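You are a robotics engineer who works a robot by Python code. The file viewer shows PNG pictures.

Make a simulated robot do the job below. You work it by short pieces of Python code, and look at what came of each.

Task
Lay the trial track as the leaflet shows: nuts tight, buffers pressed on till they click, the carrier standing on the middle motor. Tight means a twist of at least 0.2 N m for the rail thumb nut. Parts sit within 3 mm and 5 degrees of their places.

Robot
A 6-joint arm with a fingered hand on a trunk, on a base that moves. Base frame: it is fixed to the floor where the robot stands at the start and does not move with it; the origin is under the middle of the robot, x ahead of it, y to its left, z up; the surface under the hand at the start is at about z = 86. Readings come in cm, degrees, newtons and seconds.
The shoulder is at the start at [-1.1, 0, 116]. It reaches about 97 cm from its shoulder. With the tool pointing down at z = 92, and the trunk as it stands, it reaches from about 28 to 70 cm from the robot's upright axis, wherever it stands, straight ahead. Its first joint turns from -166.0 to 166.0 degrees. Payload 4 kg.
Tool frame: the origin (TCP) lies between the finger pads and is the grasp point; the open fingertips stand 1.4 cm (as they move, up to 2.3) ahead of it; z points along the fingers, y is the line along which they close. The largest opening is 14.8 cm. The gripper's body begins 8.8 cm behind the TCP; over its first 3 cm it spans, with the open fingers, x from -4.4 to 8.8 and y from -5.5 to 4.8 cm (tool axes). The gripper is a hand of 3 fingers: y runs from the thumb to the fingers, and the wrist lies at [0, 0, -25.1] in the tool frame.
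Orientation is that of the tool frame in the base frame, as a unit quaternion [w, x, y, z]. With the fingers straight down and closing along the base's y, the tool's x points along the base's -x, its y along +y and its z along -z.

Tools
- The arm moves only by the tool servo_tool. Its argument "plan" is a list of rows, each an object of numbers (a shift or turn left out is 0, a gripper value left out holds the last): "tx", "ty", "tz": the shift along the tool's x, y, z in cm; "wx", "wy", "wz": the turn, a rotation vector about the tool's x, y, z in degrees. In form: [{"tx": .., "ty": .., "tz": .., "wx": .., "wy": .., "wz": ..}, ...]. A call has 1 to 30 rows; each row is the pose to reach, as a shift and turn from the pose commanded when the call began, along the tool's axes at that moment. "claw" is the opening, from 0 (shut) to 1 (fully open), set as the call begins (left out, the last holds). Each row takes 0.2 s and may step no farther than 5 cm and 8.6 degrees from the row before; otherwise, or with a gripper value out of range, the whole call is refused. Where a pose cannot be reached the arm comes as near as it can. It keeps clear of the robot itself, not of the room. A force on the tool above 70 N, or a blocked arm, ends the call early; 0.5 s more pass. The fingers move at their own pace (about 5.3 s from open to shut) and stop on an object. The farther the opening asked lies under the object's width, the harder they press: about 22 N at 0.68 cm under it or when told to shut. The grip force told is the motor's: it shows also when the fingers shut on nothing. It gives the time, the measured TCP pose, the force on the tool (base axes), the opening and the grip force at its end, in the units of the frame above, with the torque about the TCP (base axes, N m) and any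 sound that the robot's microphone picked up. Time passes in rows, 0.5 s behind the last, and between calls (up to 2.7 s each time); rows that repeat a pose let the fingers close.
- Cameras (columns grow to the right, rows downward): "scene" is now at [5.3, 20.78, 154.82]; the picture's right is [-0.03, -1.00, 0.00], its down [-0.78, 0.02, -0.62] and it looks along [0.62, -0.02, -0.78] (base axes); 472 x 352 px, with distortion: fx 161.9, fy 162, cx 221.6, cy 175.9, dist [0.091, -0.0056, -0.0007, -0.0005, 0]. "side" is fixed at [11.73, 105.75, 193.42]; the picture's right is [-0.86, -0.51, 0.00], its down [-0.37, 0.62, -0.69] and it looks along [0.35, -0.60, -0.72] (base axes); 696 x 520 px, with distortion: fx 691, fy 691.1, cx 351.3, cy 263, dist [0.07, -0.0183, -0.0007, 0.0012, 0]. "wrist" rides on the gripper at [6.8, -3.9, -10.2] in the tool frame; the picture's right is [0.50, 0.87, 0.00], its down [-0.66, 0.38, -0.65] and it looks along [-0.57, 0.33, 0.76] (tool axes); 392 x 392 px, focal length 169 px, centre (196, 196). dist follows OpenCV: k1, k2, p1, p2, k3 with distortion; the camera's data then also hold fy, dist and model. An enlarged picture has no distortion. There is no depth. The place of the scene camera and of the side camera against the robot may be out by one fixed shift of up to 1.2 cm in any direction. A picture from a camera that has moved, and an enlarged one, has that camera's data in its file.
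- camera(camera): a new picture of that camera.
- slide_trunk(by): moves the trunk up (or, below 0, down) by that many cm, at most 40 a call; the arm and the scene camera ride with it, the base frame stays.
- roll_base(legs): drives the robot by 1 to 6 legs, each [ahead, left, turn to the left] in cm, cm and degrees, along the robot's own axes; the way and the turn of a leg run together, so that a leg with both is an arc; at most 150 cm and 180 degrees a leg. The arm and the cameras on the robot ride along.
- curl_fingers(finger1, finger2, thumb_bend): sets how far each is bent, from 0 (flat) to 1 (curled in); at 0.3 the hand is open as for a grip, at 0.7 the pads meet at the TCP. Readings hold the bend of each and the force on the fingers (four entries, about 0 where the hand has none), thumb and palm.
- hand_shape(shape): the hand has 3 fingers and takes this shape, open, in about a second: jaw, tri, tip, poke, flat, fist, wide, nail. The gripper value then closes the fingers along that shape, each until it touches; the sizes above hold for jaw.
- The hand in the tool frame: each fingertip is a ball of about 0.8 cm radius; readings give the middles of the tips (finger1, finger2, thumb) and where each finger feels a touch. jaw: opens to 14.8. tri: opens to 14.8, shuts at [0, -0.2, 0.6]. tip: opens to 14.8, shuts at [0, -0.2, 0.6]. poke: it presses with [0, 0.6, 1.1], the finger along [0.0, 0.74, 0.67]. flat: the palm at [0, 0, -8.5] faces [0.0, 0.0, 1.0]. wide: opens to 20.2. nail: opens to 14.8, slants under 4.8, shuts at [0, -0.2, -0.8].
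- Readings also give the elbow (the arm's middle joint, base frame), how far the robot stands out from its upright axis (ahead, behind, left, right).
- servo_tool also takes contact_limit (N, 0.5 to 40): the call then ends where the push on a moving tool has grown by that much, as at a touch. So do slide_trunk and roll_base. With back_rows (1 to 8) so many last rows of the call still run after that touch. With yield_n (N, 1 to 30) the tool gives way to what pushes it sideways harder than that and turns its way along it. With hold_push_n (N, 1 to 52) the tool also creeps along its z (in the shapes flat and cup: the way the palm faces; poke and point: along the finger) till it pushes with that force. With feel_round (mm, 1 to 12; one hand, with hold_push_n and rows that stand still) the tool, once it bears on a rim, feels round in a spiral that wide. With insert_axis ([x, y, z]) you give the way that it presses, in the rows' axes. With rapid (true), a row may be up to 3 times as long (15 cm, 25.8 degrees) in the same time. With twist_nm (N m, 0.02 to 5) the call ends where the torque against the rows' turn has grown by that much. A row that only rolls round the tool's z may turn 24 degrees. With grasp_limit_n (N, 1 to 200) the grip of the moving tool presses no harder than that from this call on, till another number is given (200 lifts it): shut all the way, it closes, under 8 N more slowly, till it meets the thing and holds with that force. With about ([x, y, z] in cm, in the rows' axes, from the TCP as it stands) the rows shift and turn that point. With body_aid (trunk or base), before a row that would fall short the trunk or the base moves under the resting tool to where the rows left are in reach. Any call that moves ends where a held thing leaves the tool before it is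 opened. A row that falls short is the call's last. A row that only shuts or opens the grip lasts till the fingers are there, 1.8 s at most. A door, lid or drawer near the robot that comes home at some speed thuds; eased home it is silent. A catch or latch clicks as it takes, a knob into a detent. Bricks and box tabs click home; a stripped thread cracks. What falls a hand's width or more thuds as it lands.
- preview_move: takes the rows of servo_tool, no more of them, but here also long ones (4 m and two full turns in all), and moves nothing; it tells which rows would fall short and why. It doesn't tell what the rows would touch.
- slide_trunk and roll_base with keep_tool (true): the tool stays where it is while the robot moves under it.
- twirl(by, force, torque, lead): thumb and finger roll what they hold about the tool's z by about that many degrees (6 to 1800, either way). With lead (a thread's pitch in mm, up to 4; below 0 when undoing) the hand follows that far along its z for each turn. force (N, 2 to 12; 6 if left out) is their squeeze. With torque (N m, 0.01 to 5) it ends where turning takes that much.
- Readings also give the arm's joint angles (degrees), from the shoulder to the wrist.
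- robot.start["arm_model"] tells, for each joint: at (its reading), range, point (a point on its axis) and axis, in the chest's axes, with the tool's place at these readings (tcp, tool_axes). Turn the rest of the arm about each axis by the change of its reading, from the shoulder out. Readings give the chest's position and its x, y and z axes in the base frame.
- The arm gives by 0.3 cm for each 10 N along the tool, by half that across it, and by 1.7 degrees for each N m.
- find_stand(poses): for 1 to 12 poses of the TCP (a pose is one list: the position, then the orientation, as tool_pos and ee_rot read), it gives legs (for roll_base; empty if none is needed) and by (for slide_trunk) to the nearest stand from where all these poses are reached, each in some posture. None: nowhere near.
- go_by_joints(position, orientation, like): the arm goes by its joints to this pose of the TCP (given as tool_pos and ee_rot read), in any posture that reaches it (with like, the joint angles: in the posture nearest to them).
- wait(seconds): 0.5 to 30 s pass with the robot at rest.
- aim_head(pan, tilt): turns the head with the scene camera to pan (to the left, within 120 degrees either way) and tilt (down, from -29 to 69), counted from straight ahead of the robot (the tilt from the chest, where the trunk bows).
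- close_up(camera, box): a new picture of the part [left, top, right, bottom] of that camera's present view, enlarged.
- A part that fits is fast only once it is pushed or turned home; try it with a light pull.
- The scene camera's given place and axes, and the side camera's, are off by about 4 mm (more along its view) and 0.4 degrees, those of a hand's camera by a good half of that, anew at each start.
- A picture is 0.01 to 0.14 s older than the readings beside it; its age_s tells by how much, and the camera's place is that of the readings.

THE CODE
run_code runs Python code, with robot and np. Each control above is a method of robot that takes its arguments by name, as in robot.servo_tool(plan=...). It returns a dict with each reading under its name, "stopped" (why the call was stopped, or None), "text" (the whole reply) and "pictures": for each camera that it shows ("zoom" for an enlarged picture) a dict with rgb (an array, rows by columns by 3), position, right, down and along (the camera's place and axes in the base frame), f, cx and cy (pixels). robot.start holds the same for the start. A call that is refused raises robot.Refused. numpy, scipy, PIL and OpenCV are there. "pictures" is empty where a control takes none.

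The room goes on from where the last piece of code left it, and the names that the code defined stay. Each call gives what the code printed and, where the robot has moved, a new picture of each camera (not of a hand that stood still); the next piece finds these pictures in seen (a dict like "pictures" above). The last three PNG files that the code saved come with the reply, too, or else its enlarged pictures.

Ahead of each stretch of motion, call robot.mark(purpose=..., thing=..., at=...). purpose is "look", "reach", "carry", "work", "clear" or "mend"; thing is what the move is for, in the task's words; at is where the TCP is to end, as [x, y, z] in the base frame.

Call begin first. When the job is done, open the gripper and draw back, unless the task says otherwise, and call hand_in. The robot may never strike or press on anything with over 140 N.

Request:
begin()

```text
The code runs in /workdir/runs/start0.
time_s: 0.0
tool_pos: [38.66, -12.15, 117.93]
ee_rot: [0.0, 0.0, 1.0, 0.0]
wrist_force: [1.0, 0.3, 0.2]
wrist_torque: [0.0, 0.0, 0.02]
width: 14.81
grasp_force: 0.1
shape: jaw
bend: [0.3, 0.3, 0.3]
finger forces: [0.0, 0.1, 0.0, 0.1, 0.1, 0.0]
fingertips: [[7.1, 4.13, 0.58], [-7.12, 4.09, 0.61], [-0.01, -8.12, 0.58]]
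joint angles: [17.9, 2.2, 0.0, 105.7, 1.6, 67.4, -108.4]
elbow: [7.05, -1.5, 152.61]
trunk travel left (down, up): [-30.7, 0.9]
robot x, y, heading: [0.13, 0.15, 0.1]
stands out: [47.0, 26.0, 33.7, 26.0]
chest position: [-4.12, -0.07, 116.3]
chest axes: [[0.9963, 0.0, -0.0857], [0.0, 1.0, 0.0], [0.0857, 0.0, 0.9963]]
head pan, tilt: [-1.5, 51.5]
at 0 s; pictures: scene, wrist, side
```

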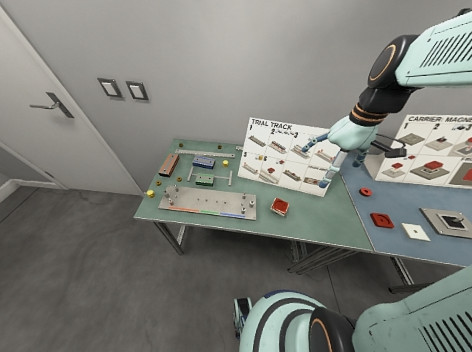

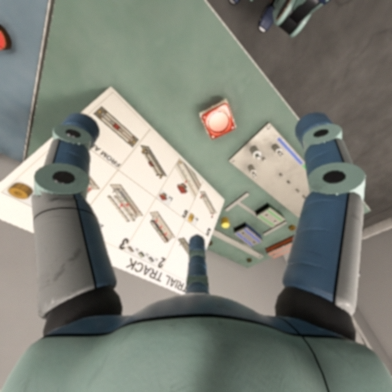

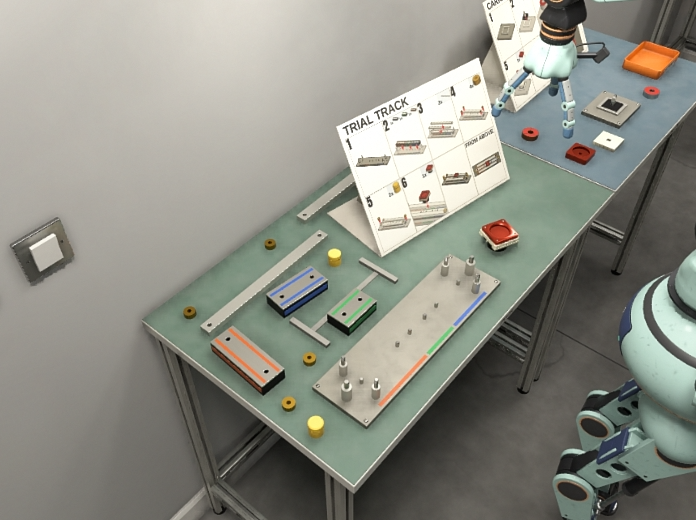

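```python
from PIL import Image
import json
print({k:v for k,v in robot.start.items() if k not in('pictures','text')})
def save(p,name,s=1):
    im=Image.fromarray(np.asarray(p['rgb']).astype(np.uint8))
    if s!=1: im=im.resize((int(im.width*s),int(im.height*s)),Image.LANCZOS)
    im.save(name)
r=robot.close_up(camera='scene',box=[232,110,348,200]); z=r['pictures']['zoom']; print(z['rgb'].shape, {k:v for k,v in z.items() if k!='rgb'}); save(z,'a.png')
r=robot.close_up(camera='side',box=[330,50,520,260]); z=r['pictures']['zoom']; print(z['rgb'].shape); save(z,'b.png')
```

```text
{'stopped': None, 'time_s': 0.0, 'tool_pos': [38.66, -12.15, 117.93], 'ee_rot': [0.0, 0.0, 1.0, 0.0], 'wrist_force': [1.0, 0.3, 0.2], 'wrist_torque': [0.0, 0.0, 0.02], 'width': 14.81, 'grasp_force': 0.1, 'shape': 'jaw', 'bend': [0.3, 0.3, 0.3], 'finger forces': [0.0, 0.1, 0.0, 0.1, 0.1, 0.0], 'fingertips': [[7.1, 4.13, 0.58], [-7.12, 4.09, 0.61], [-0.01, -8.12, 0.58]], 'joint angles': [17.9, 2.2, 0.0, 105.7, 1.6, 67.4, -108.4], 'elbow': [7.05, -1.5, 152.61], 'trunk travel left (down, up)': [-30.7, 0.9], 'robot x, y, heading': [0.13, 0.15, 0.1], 'stands out': [47.0, 26.0, 33.7, 26.0], 'chest position': [-4.12, -0.07, 116.3], 'chest axes': [[0.9963, 0.0, -0.0857], [0.0, 1.0, 0.0], [0.0857, 0.0, 0.9963]], 'head pan, tilt': [-1.5, 51.5], 'arm_model': {'at': [17.86, 2.25, 0.0, 105.67, 1.63, 67.41, -108.43], 'range': [[-164.0, 164.0], [-84.0, 118.0], [0.0, 0.0], [2.0, 147.0], [-164.0, 164.0], [-115.0, 115.0], [-172.0, 172.0]], 'point': [[3.0, 0.0, -16.75], [3.0, 0.0, 0.0], [3.42, -0.13, 11.22], [8.01, -1.62, 37.26], [19.14, -5.2, 37.48], [40.42, -12.06, 30.25], [41.02, -12.06, 23.27]], 'axis': [[0.0, 0.0, -1.0], [0.3067, 0.9518, 0.0], [0.0, 0.0, 0.0], [0.3067, 0.9518, 0.0], [0.9056, -0.2918, -0.3077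], [0.3149, 0.9487, 0.0271], [0.0857, 0.0, -0.9963]], 'slides': [False, False, False, False, False, False, False], 'tcp': [42.57, -12.06, 5.27], 'tool_axes': [[-0.9963, -0.0001, -0.0857], [-0.0001, 1.0, 0.0], [0.0857, 0.0, -0.9963]]}}
(351, 472, 3) {'position': array([  5.3 ,  20.78, 154.82]), 'right': array([-0.0266, -0.9996,  0.    ]), 'down': array([-0.7824,  0.0208, -0.6225]), 'along': array([ 0.6222, -0.0165, -0.7827]), 'f': 638.6, 'cx': -22.1, 'cy': 255.8, 'age_s': 0.045}
(517, 696, 3)
at 0 s; pictures: a.png, b.png
```

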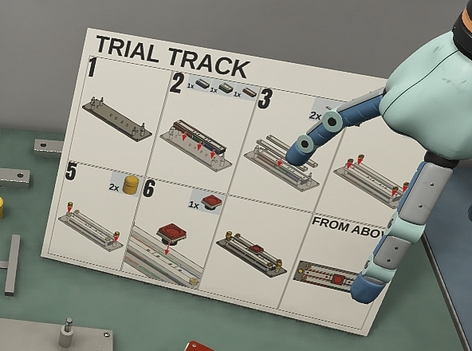

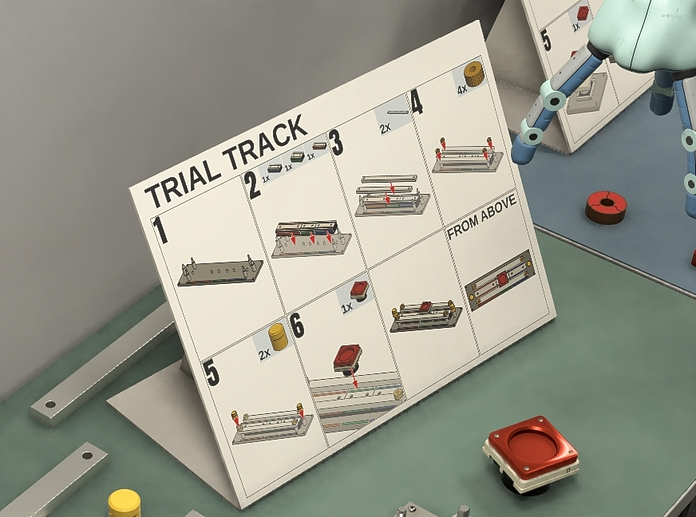

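```python
def cu(cam,box,name=None,s=1):
    z=robot.close_up(camera=cam,box=box)['pictures']['zoom']
    if name: save(z,name,s)
    return z
cu('side',[345,105,445,180],'a.png',1.5);cu('side',[410,70,510,145],'b.png',1.5);cu('side',[415,135,515,210],'c.png',1.5)
```

```text
at 0 s; pictures: a.png, b.png, c.png
```

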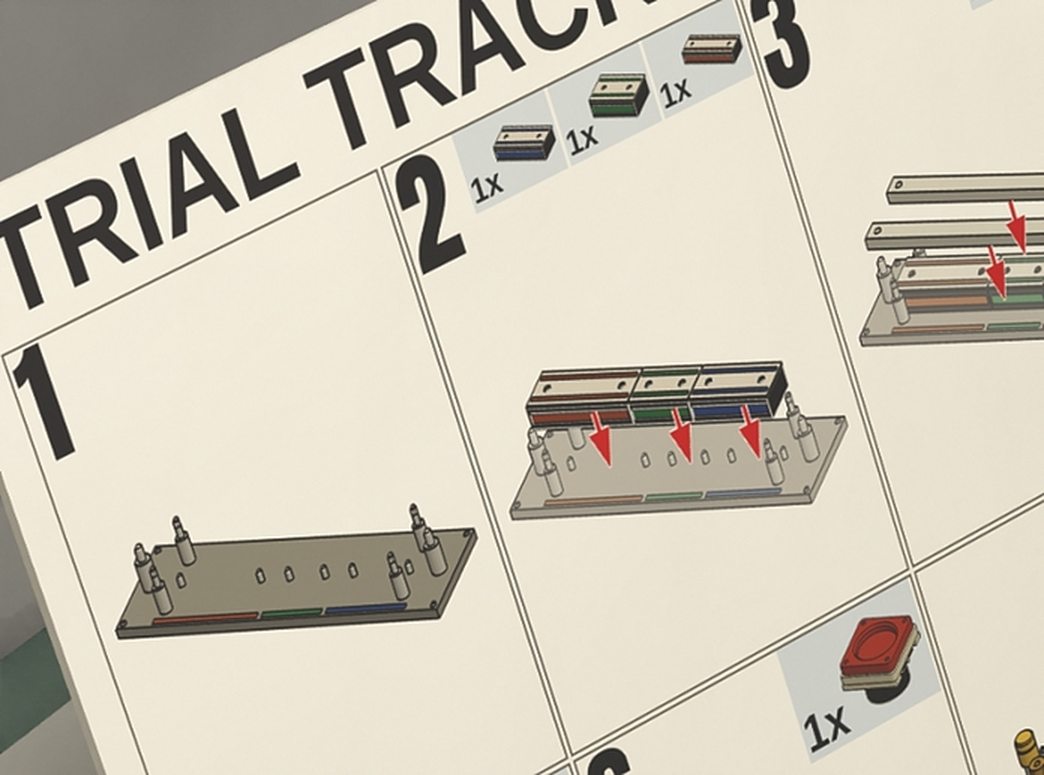

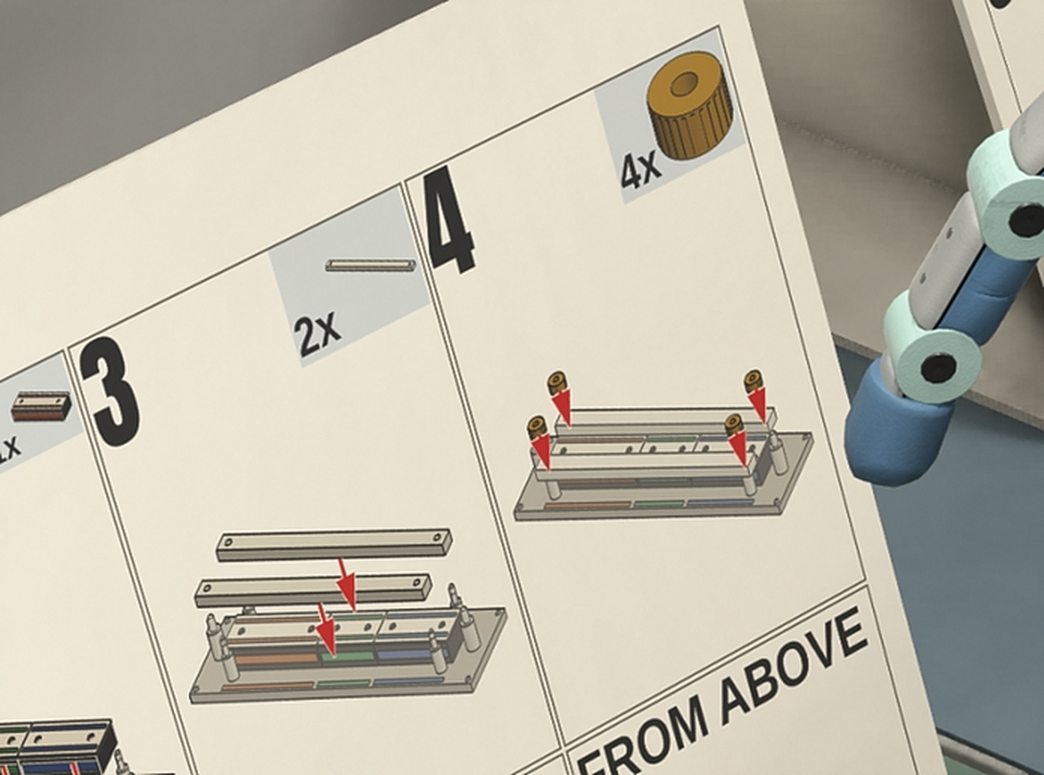

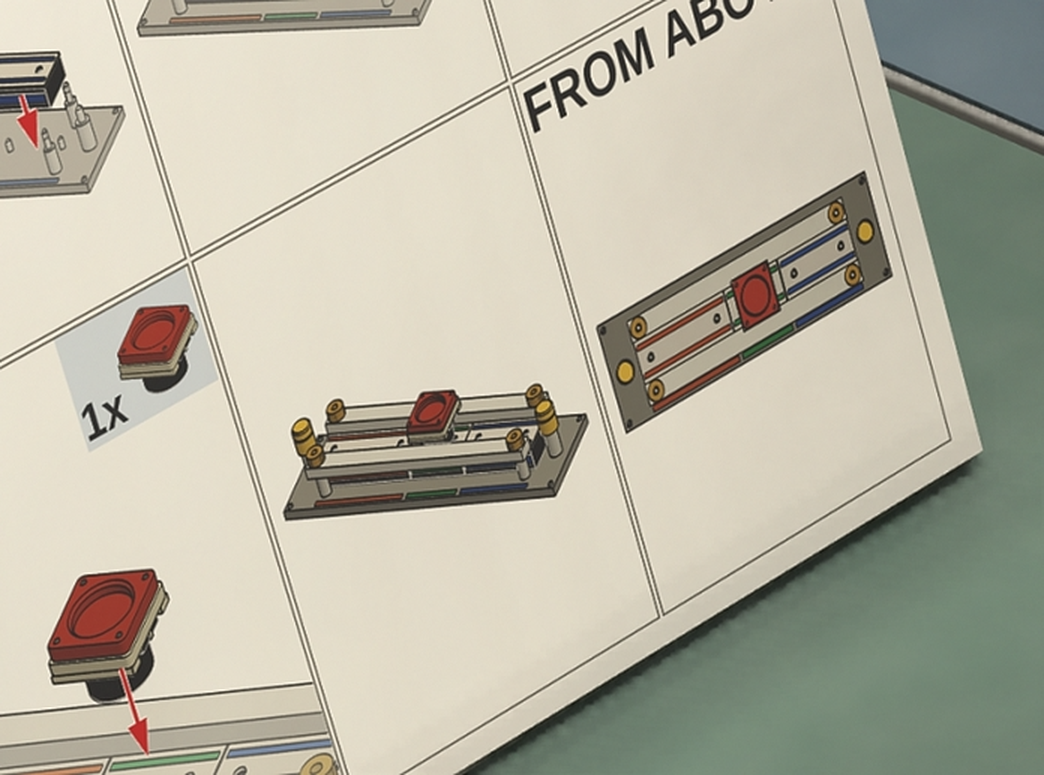

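```python
cu('side',[365,165,465,240],'a.png',1.5);cu('side',[170,220,410,400],'b.png',1.5);cu('side',[270,230,530,445],'c.png',1.5)
```

```text
at 0 s; pictures: a.png, b.png, c.png
```

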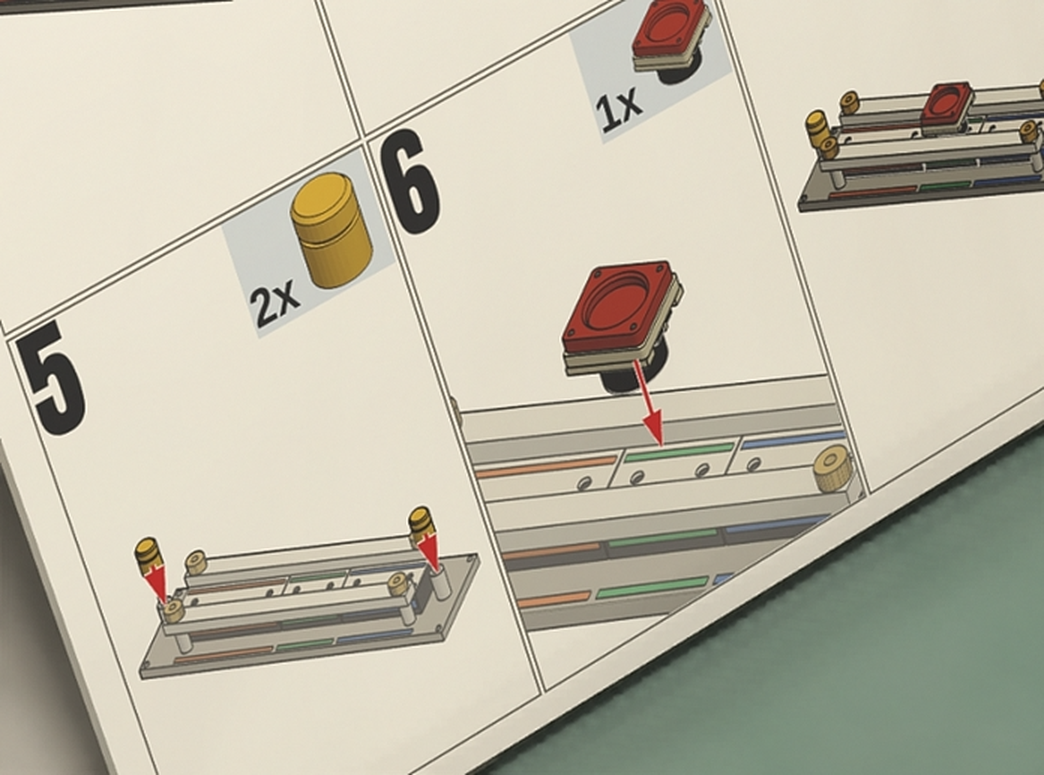

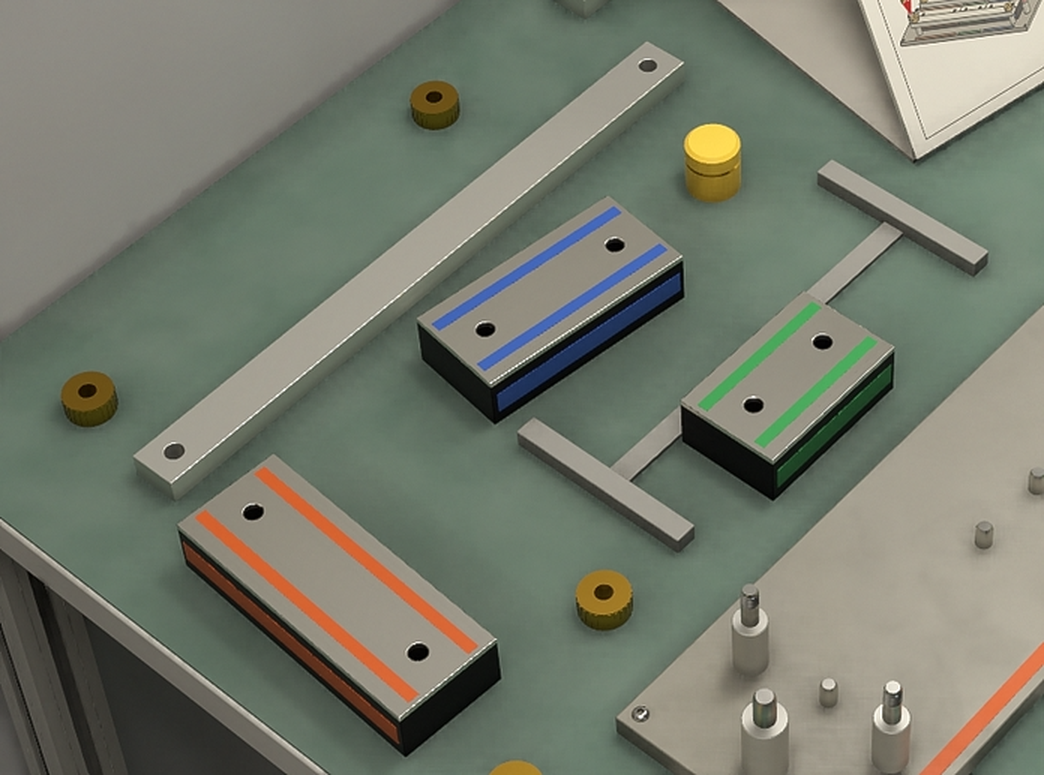

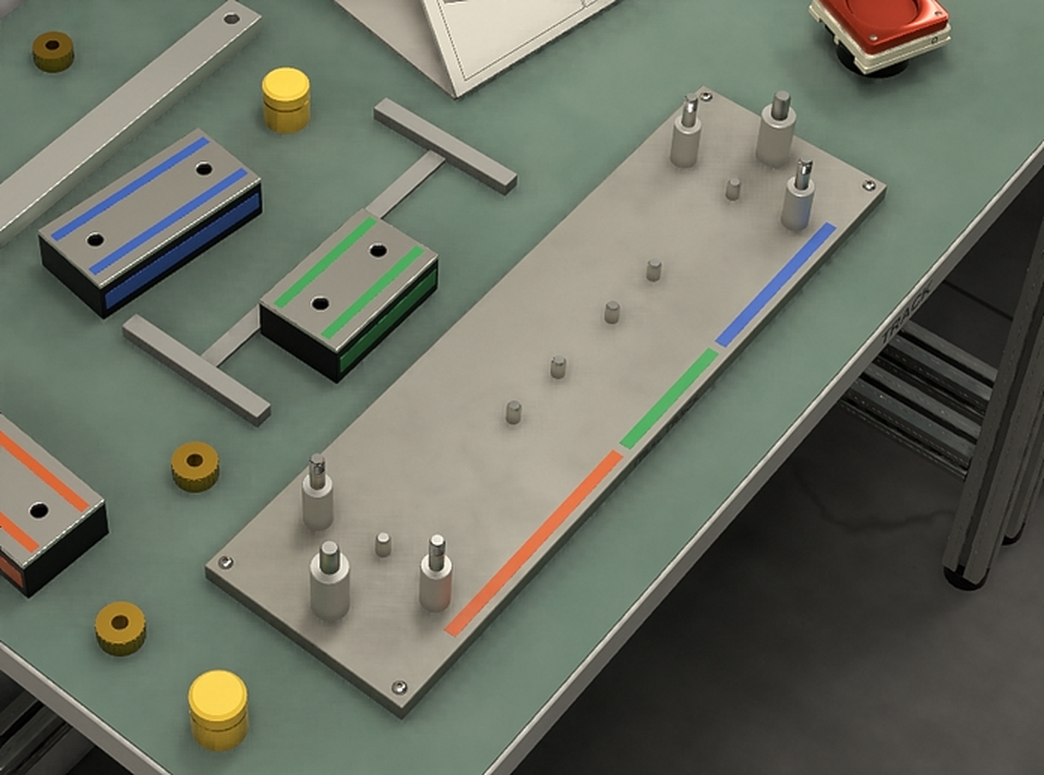

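```python
Z={}
Z['s1']=cu('scene',[140,130,250,212],'a.png',2.2);Z['s2']=cu('scene',[150,165,300,235],'b.png',2.2);Z['d3']=cu('side',[270,140,430,260],'c.png',1.5)
```

```text
at 0 s; pictures: a.png, b.png, c.png
```

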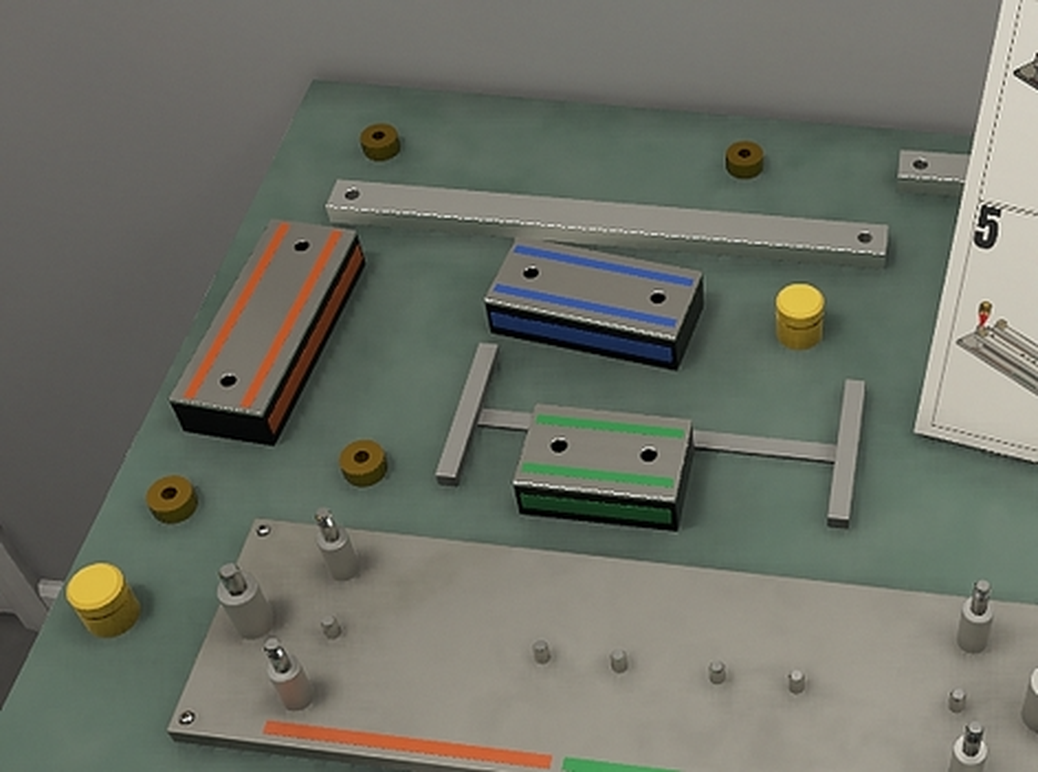

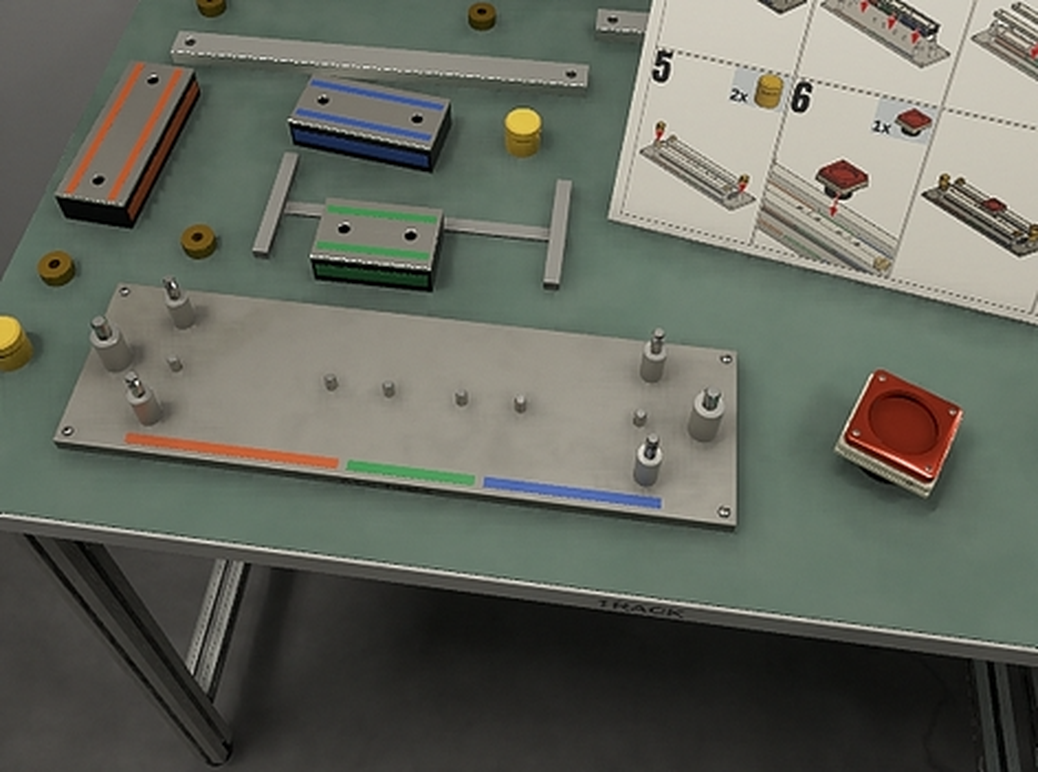

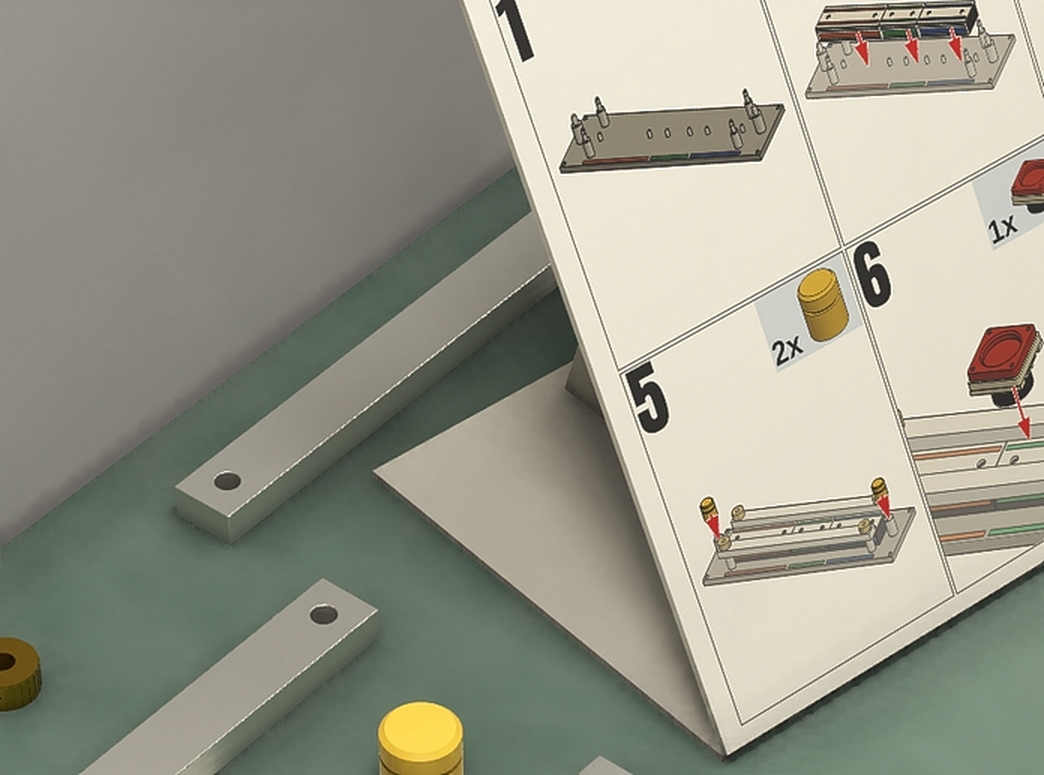

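```python
import cv2
def ray(z,u,v):
    f=z['f']; fy=z.get('fy',f)
    x=(u-z['cx'])/f; y=(v-z['cy'])/fy
    if z.get('dist') is not None and np.any(np.array(z['dist'])!=0):
        p=cv2.undistortPoints(np.array([[[u,v]]],float),np.array([[f,0,z['cx']],[0,fy,z['cy']],[0,0,1.]]),np.array(z['dist'],float))[0,0]; x,y=p
    d=x*np.array(z['right'])+y*np.array(z['down'])+np.array(z['along'])
    return np.array(z['position'],float),d/np.linalg.norm(d)
def onz(z,u,v,h):
    o,d=ray(z,u,v); return o+d*(h-o[2])/d[2]
def proj(z,P):
    q=np.array(P,float)-np.array(z['position'])
    R=np.array([z['right'],z['down'],z['along']]).T
    c=np.linalg.solve(R,q.T).T
    return np.stack([z['cx']+z['f']*c[...,0]/c[...,2], z['cy']+z.get('fy',z['f'])*c[...,1]/c[...,2]],-1)
def tri(rays):
    A=np.zeros((3,3));b=np.zeros(3)
    for o,d in rays:
        M=np.eye(3)-np.outer(d,d);A+=M;b+=M@o
    P=np.linalg.solve(A,b)
    return P,[float(np.linalg.norm(np.cross(P-o,d))) for o,d in rays]
from PIL import ImageDraw
def show(z,name,s=2,box=None,step=20,pts=None):
    im=Image.fromarray(np.asarray(z['rgb']).astype(np.uint8))
    if box is None: box=(0,0,im.width,im.height)
    im=im.crop(box); im=im.resize((int(im.width*s),int(im.height*s)),Image.BICUBIC)
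    d=ImageDraw.Draw(im)
    if step:
      for u in range((box[0]//step+1)*step,box[2],step):
        X=(u-box[0]+0.5)*s; d.line([X,0,X,8],fill=(255,0,0)); d.text((X+2,8),str(u),fill=(255,0,0))
        for v in range((box[1]//step+1)*step,box[3],step):
            Y=(v-box[1]+0.5)*s; d.point([X,Y],fill=(255,0,0)); d.point([X+1,Y],fill=(255,0,0))
      for v in range((box[1]//step+1)*step,box[3],step):
        Y=(v-box[1]+0.5)*s; d.line([0,Y,8,Y],fill=(255,0,0)); d.text((10,Y-5),str(v),fill=(255,0,0))
    if pts is not None:
        for p in pts:
            X=(p[0]-box[0]+0.5)*s;Y=(p[1]-box[1]+0.5)*s
            d.line([X-4,Y,X+4,Y],fill=(255,0,255));d.line([X,Y-4,X,Y+4],fill=(255,0,255))
    im.save(name)
for c in ('scene','side','wrist'): print(c,{k:v for k,v in robot.start['pictures'][c].items() if k!='rgb'})
Z['dA']=cu('side',[300,330,440,435]);Z['dB']=cu('side',[385,245,525,350])
Z['sA']=cu('scene',[150,172,228,230]);Z['sB']=cu('scene',[190,175,268,233])
show(Z['dA'],'a.png',1.6,step=50);show(Z['dB'],'b.png',1.6,step=50)
for k in Z: print(k,Z[k]['rgb'].shape,Z[k]['f'],Z[k]['cx'],Z[k]['cy'])
```

```text
scene {'position': array([  5.3 ,  20.78, 154.82]), 'right': array([-0.0266, -0.9996,  0.    ]), 'down': array([-0.7824,  0.0208, -0.6225]), 'along': array([ 0.6222, -0.0165, -0.7827]), 'f': 161.9, 'cx': 221.6, 'cy': 175.9, 'fy': 162.0, 'dist': array([ 0.091 , -0.0056, -0.0007, -0.0005,  0.    ]), 'model': 'radial', 'age_s': 0.045}
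side {'position': array([ 11.73, 105.75, 193.42]), 'right': array([-0.8625, -0.506 ,  0.    ]), 'down': array([-0.3656,  0.6232, -0.6914]), 'along': array([ 0.3499, -0.5964, -0.7225]), 'f': 691.0, 'cx': 351.3, 'cy': 263.0, 'fy': 691.1, 'dist': array([ 0.07  , -0.0183, -0.0007,  0.0012,  0.    ]), 'model': 'radial', 'age_s': 0.045}
wrist {'position': array([ 32.07, -15.92, 128.04]), 'right': array([-5.001e-01,  8.660e-01, -5.000e-04]), 'down': array([0.6544, 0.3783, 0.6548]), 'along': array([ 0.5673,  0.3271, -0.7558]), 'f': 168.7, 'cx': 196.0, 'cy': 196.0, 'age_s': 0.02}
s1 (351, 472, 3) 698.9 347.0 196.0
s2 (351, 472, 3) 519.2 225.4 99.1
d3 (517, 696, 3) 2987.2 353.5 530.0
dA (517, 696, 3) 3421.2 255.8 -331.0
dB (517, 696, 3) 3408.0 -161.2 88.7
sA (351, 472, 3) 989.0 431.3 23.6
sB (351, 472, 3) 984.6 191.5 6.4
at 0 s; pictures: a.png, b.png
```

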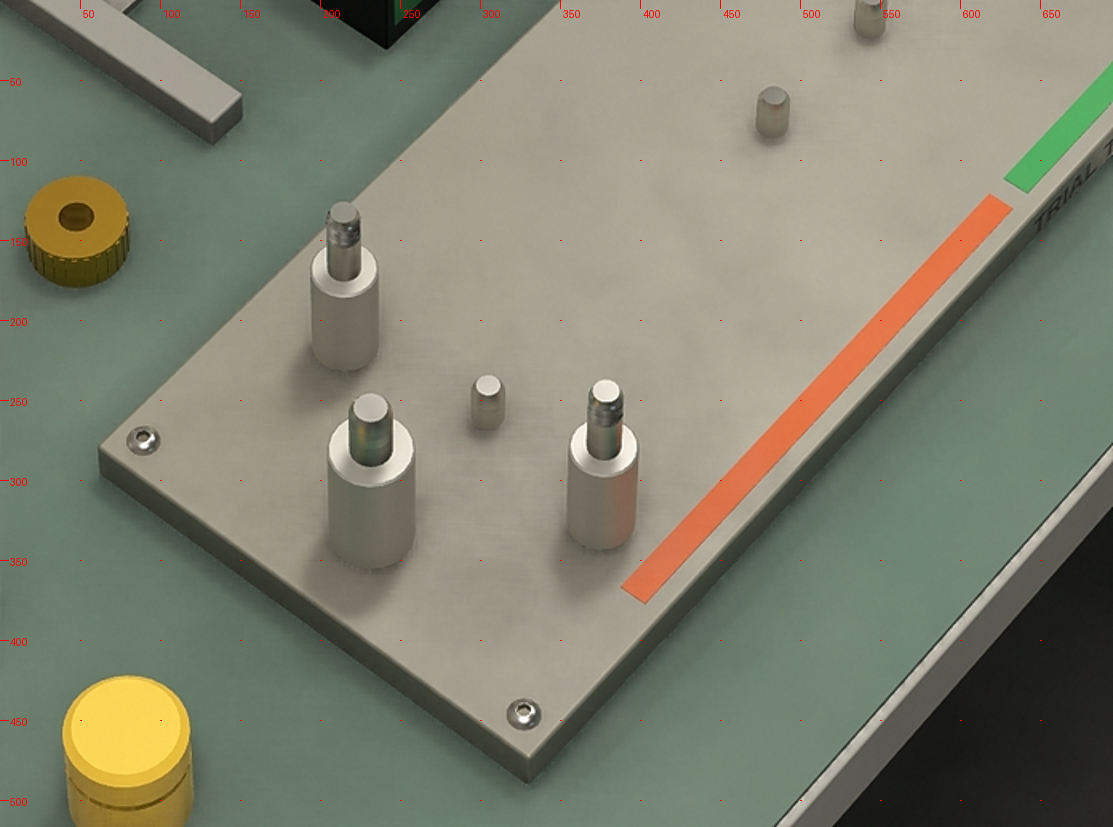

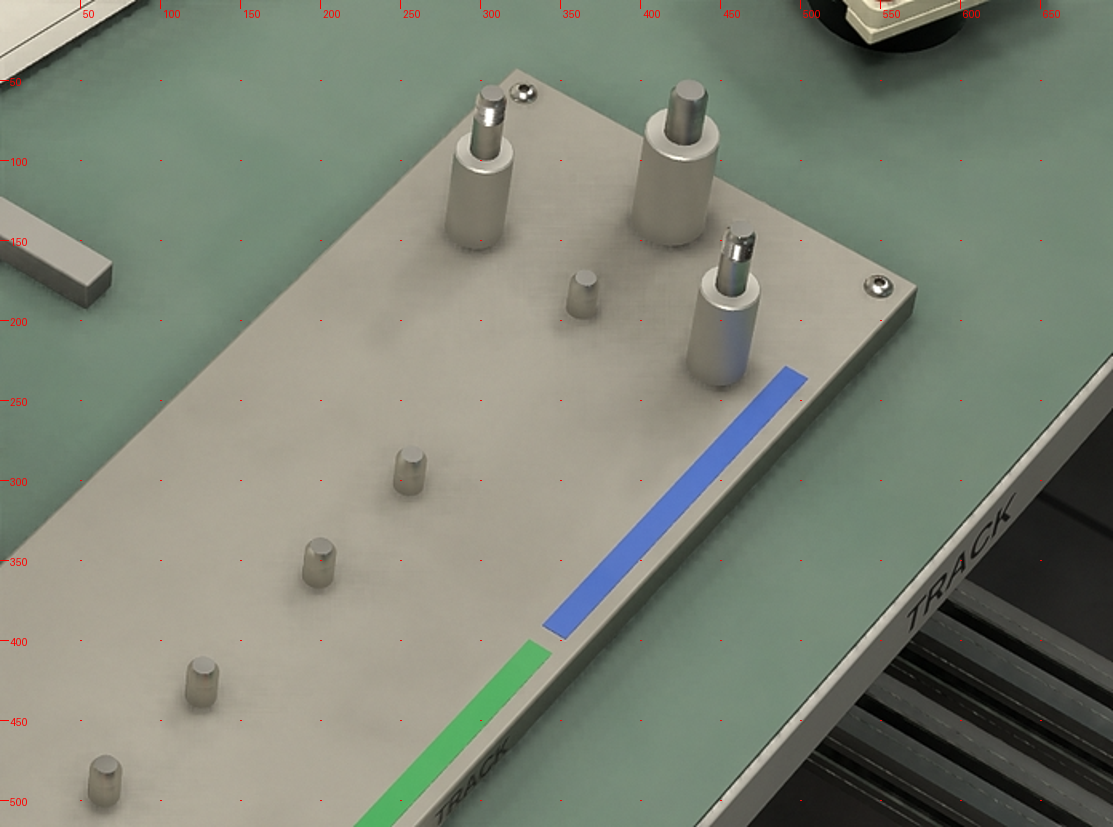

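```python
show(Z['sA'],'a.png',2.4,step=50);show(Z['sB'],'b.png',2.4,step=50)
Z['wA']=cu('wrist',[215,110,315,210]);show(Z['wA'],'c.png',2.4,step=50)
```

```text
at 0 s; pictures: a.png, b.png, c.png
```

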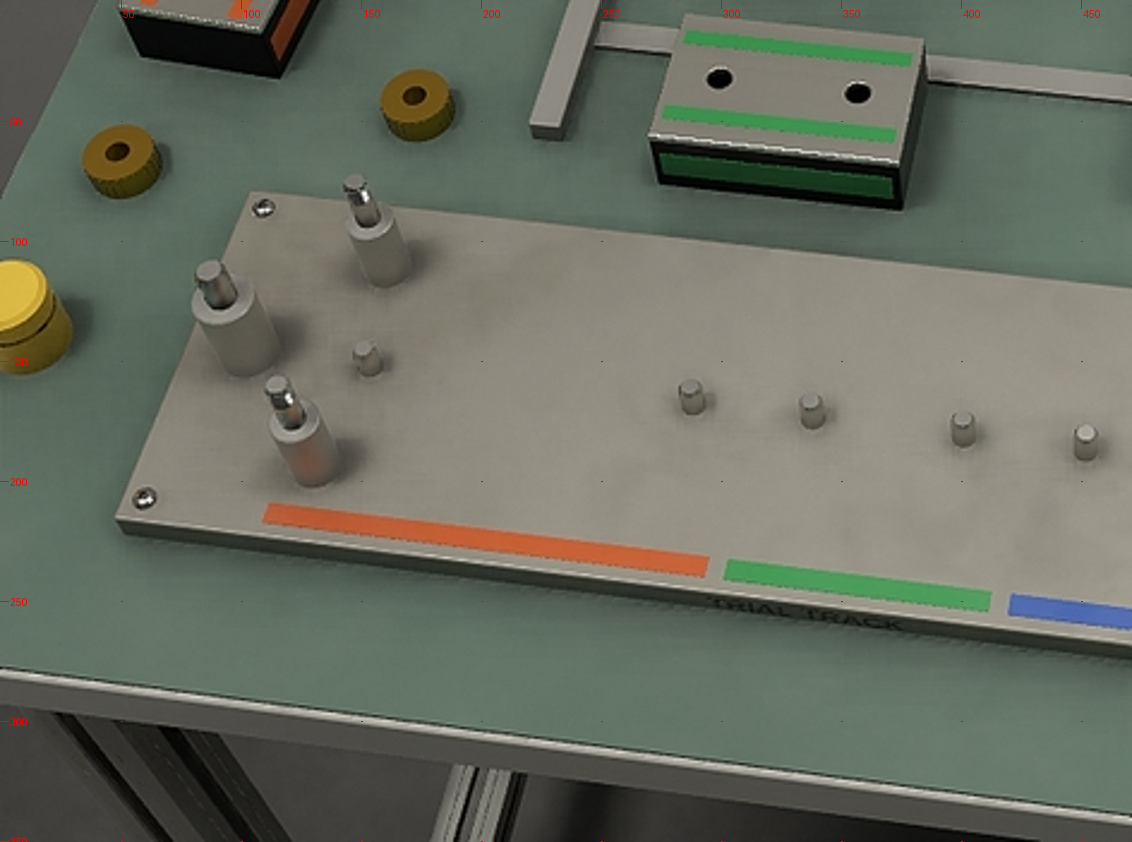

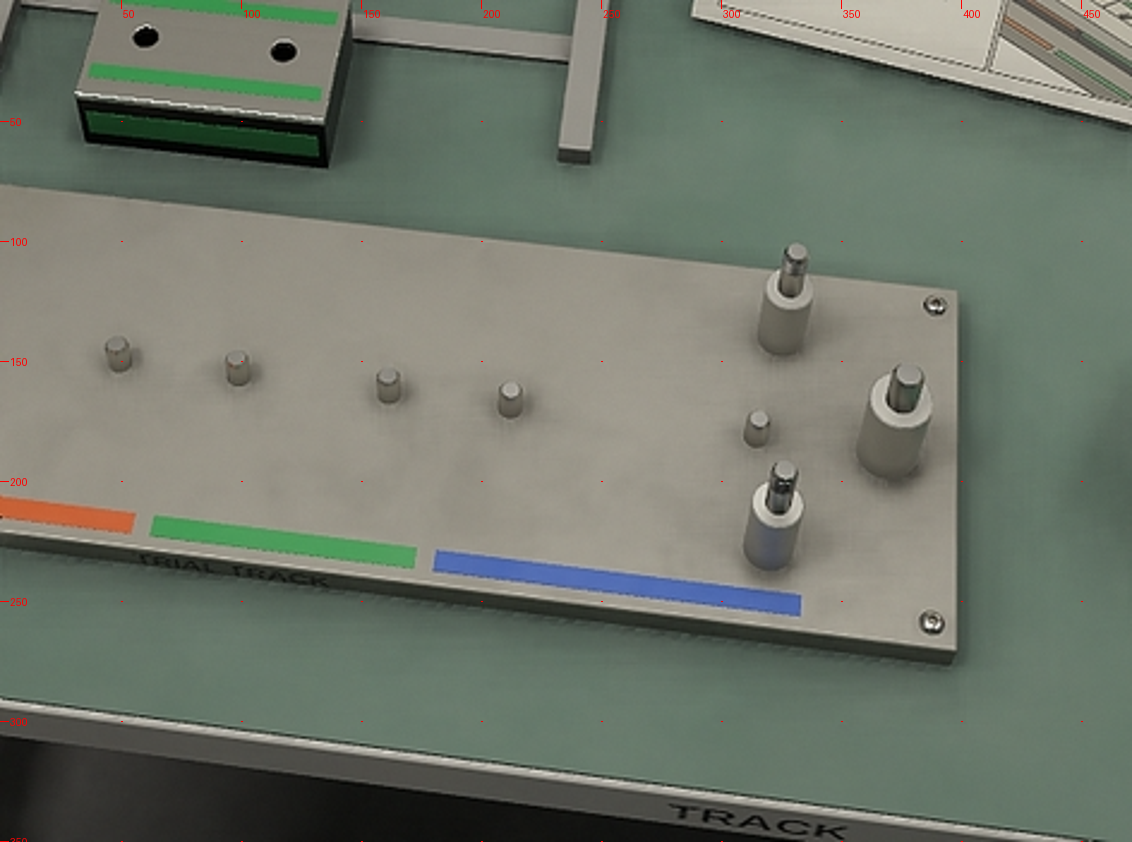

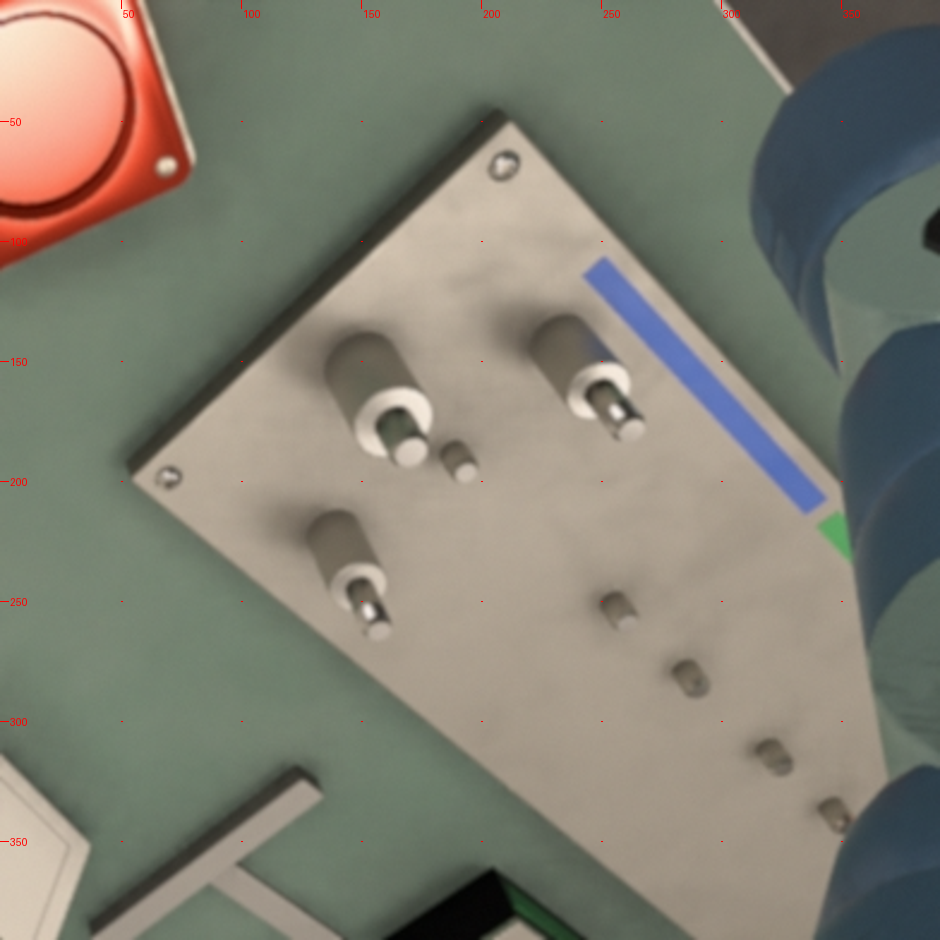

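```python
obs={
'dA':(1.6,dict(scLF=(143,437),scLN=(524,710),stLF=(343,210),stLN=(605,389),poL=(370,406),p1=(488,385),p2=(773,95),cLF=(98,446),cLN=(529,758))),
'dB':(1.6,dict(scRF=(523,91),scRN=(878,283),stRF=(491,93),stRN=(741,228),poR=(689,90),p6=(585,277),p5=(412,454),p4=(321,546),p3=(203,665),p2=(106,764),cRF=(517,68),cRN=(917,287))),
'sA':(2.4,dict(scLF=(263,206),scLN=(144,496),stLF=(354,181),stLN=(277,383),poL=(208,269),p1=(364,346),p2=(691,386),p3=(811,399),p4=(963,417),p5=(1086,431),cLF=(251,192),cLN=(115,517))),
'sB':(2.4,dict(scRF=(935,303),scRN=(932,620),stRF=(796,250),stRN=(785,468),poR=(909,374),p6=(759,416),p5=(511,388),p4=(388,374),p3=(236,357),p2=(117,343),cRF=(958,291),cRN=(957,650))),
'wA':(2.4,dict(scRN=(505,166),scRF=(169,478),stRN=(631,429),stRF=(379,631),poR=(410,452),p6=(466,472),p5=(627,621),cRN=(511,122),cRF=(133,479)))}
def rays_of(n,keys):
    return [ray(Z[k],obs[k][1][n][0]/obs[k][0]-.5,obs[k][1][n][1]/obs[k][0]-.5) for k in obs if k[0] in keys and n in obs[k][1]]
np.set_printoptions(precision=2,suppress=True,linewidth=150)
names=sorted({n for k in obs for n in obs[k][1]})
for n in names:
    P,e=tri(rays_of(n,'ds')); s=f'{n} ds {P} {np.round(e,2)}'
    if n in obs['wA'][1]:
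        P,e=tri(rays_of(n,'dw')); s+=f' dw {P} {e[0]:.2f}'
        P,e=tri(rays_of(n,'sw')); s+=f' sw {P} {e[0]:.2f}'
    print(s)
Z['dC']=cu('side',[170,290,310,395]);Z['dD']=cu('side',[255,225,405,337]);Z['sC']=cu('scene',[140,135,218,193]);Z['sD']=cu('scene',[180,135,258,193])
show(Z['dC'],'a.png',1.6,step=0);show(Z['dD'],'b.png',1.6,step=0);show(Z['sC'],'c.png',2.4,step=0)
```

```text
cLF ds [54.54 47.45 85.73] [0.28 0.28]
cLN ds [41.84 49.54 85.71] [0.26 0.26]
cRF ds [47.42  2.8  85.4 ] [0.5 0.5] dw [47.23  3.67 86.05] 0.47 sw [47.08  3.07 87.24] 0.20
cRN ds [34.73  4.72 85.09] [0.43 0.43] dw [34.45  5.83 85.97] 0.31 sw [34.49  5.13 87.18] 0.21
p1 ds [47.2  42.1  86.97] [0.33 0.33]
p2 ds [45.46 31.17 86.82] [0.34 0.36 0.34 0.35]
p3 ds [44.91 27.18 86.89] [0.49 0.26 0.23]
p4 ds [44.12 22.21 86.85] [0.53 0.26 0.27]
p5 ds [43.5  18.22 86.82] [0.56 0.28 0.29] dw [43.15 19.06 87.48] 0.37 sw [43.05 18.22 88.37] 0.11
p6 ds [42.14 10.28 86.69] [0.46 0.46] dw [41.9  11.15 87.38] 0.37 sw [41.86 10.42 88.43] 0.16
poL ds [47.84 46.29 90.9 ] [0.28 0.28]
poR ds [41.47  6.06 90.4 ] [0.44 0.44] dw [41.25  7.   91.1 ] 0.38 sw [41.19  6.31 92.12] 0.20
scLF ds [53.71 46.83 85.98] [0.31 0.31]
scLN ds [42.45 48.67 85.94] [0.25 0.25]
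scRF ds [46.85  3.7  85.59] [0.51 0.51] dw [46.65  4.52 86.16] 0.45 sw [46.55  3.93 87.32] 0.16
scRN ds [35.61  5.42 85.41] [0.42 0.42] dw [35.33  6.41 86.18] 0.28 sw [35.37  5.75 87.32] 0.17
stLF ds [51.05 42.09 91.07] [0.29 0.29]
stLN ds [43.5  43.32 91.  ] [0.26 0.26]
stRF ds [45.84  9.12 90.77] [0.46 0.46] dw [45.64  9.95 91.41] 0.43 sw [45.54  9.25 92.37] 0.19
stRN ds [38.22 10.29 90.69] [0.41 0.41] dw [37.98 11.2  91.4 ] 0.32 sw [37.98 10.45 92.35] 0.17
at 0 s; pictures: a.png, b.png, c.png
```

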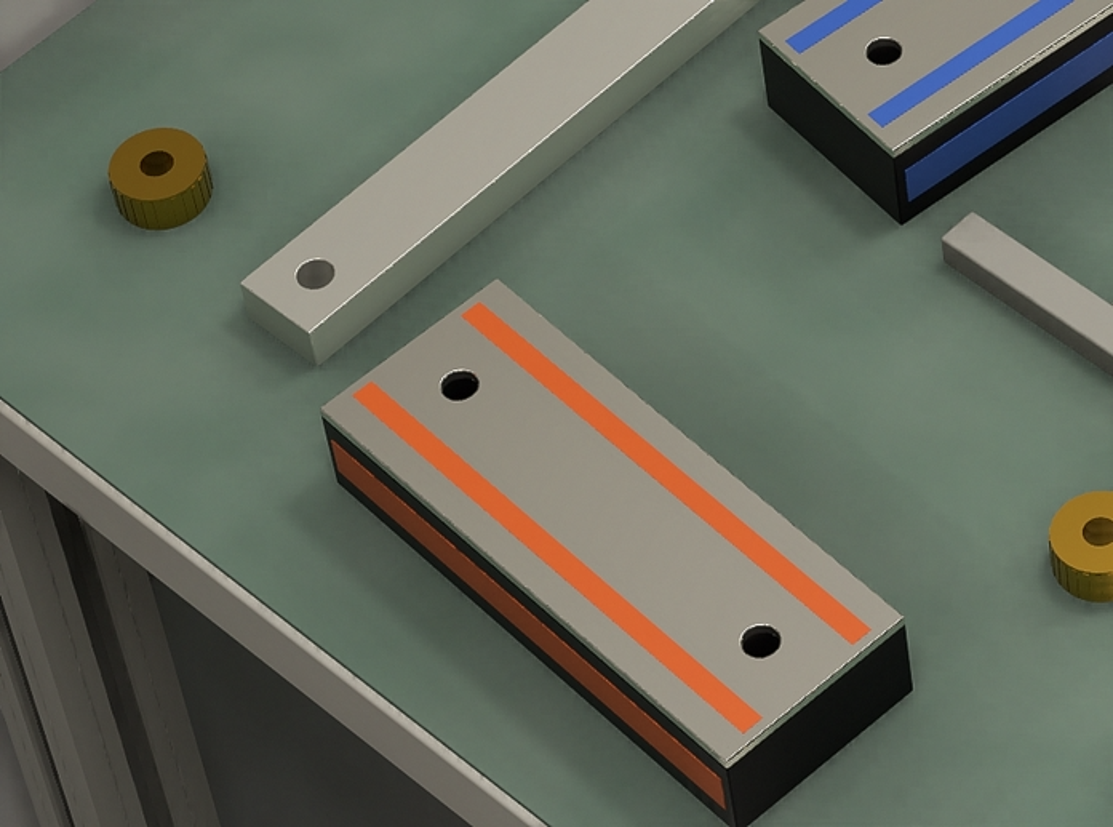

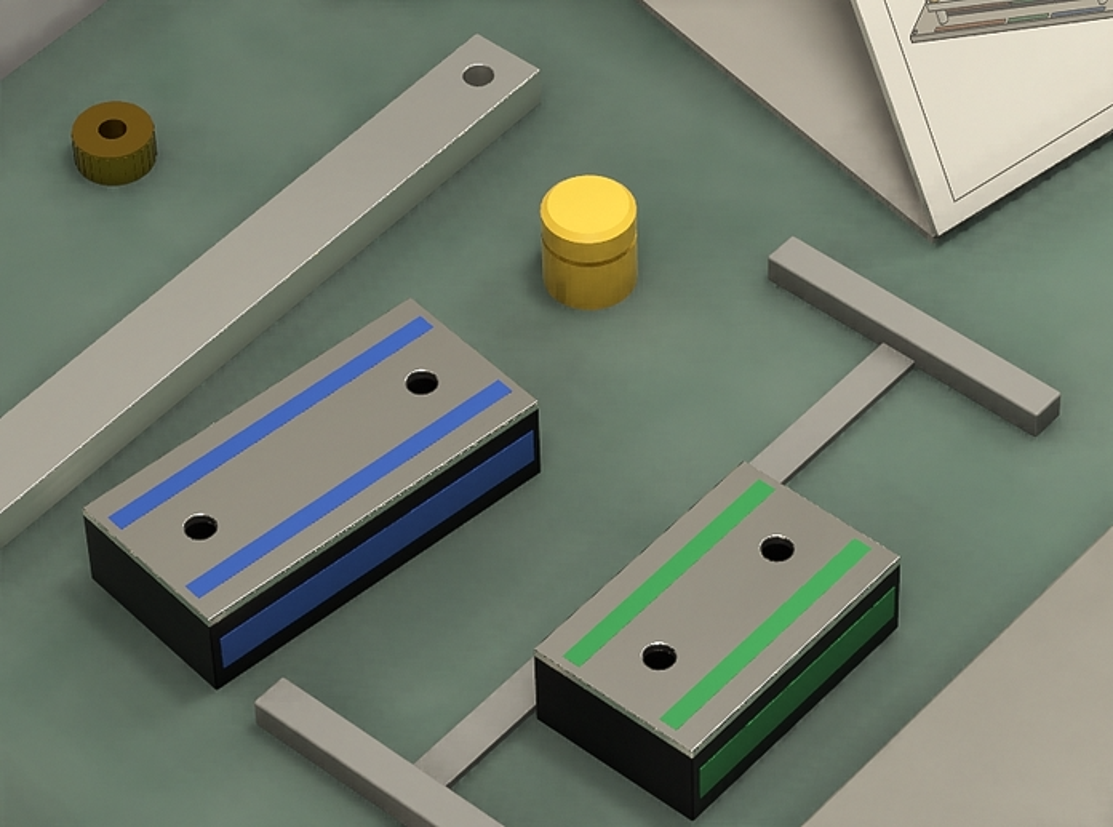

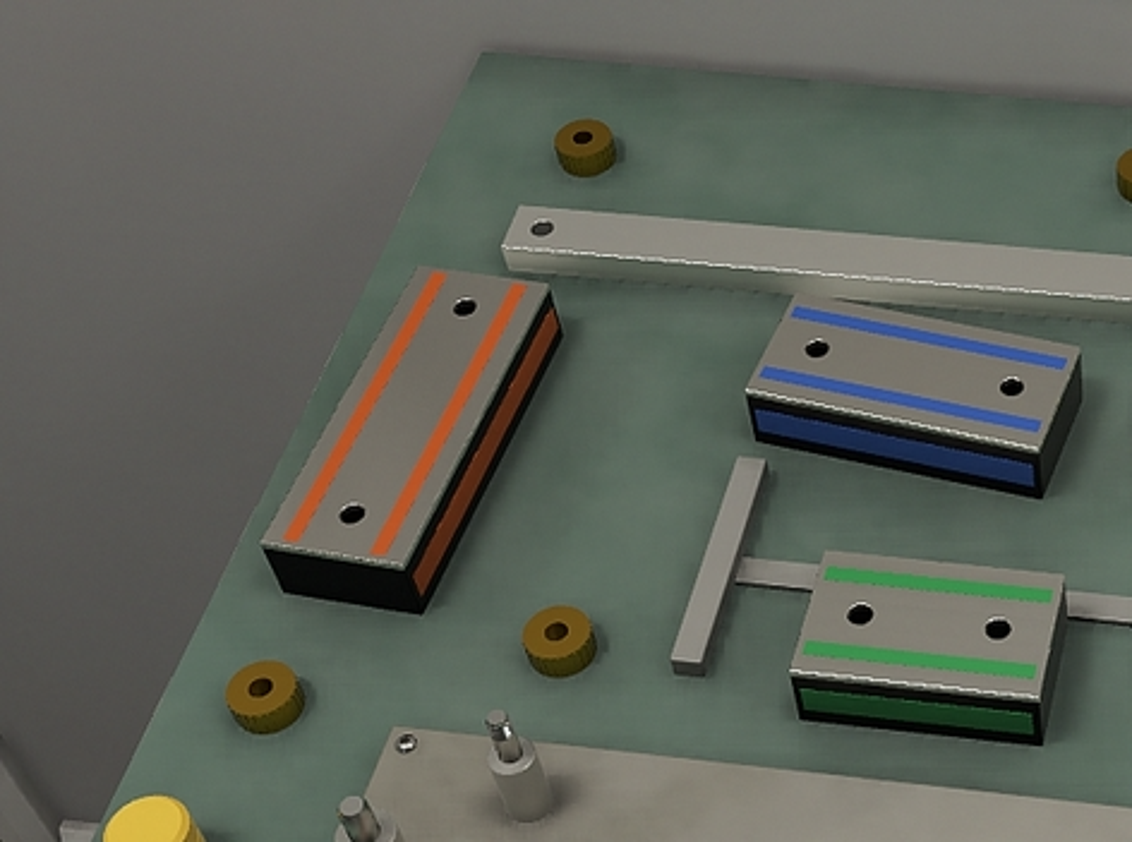

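```python
Z['dE']=cu('side',[245,340,385,445]);Z['dF']=cu('side',[440,190,556,277])
show(Z['sD'],'a.png',2.4,step=0);show(Z['dE'],'b.png',1.6,step=0);show(Z['dF'],'c.png',1.6,step=0)
```

```text
at 0 s; pictures: a.png, b.png, c.png
```

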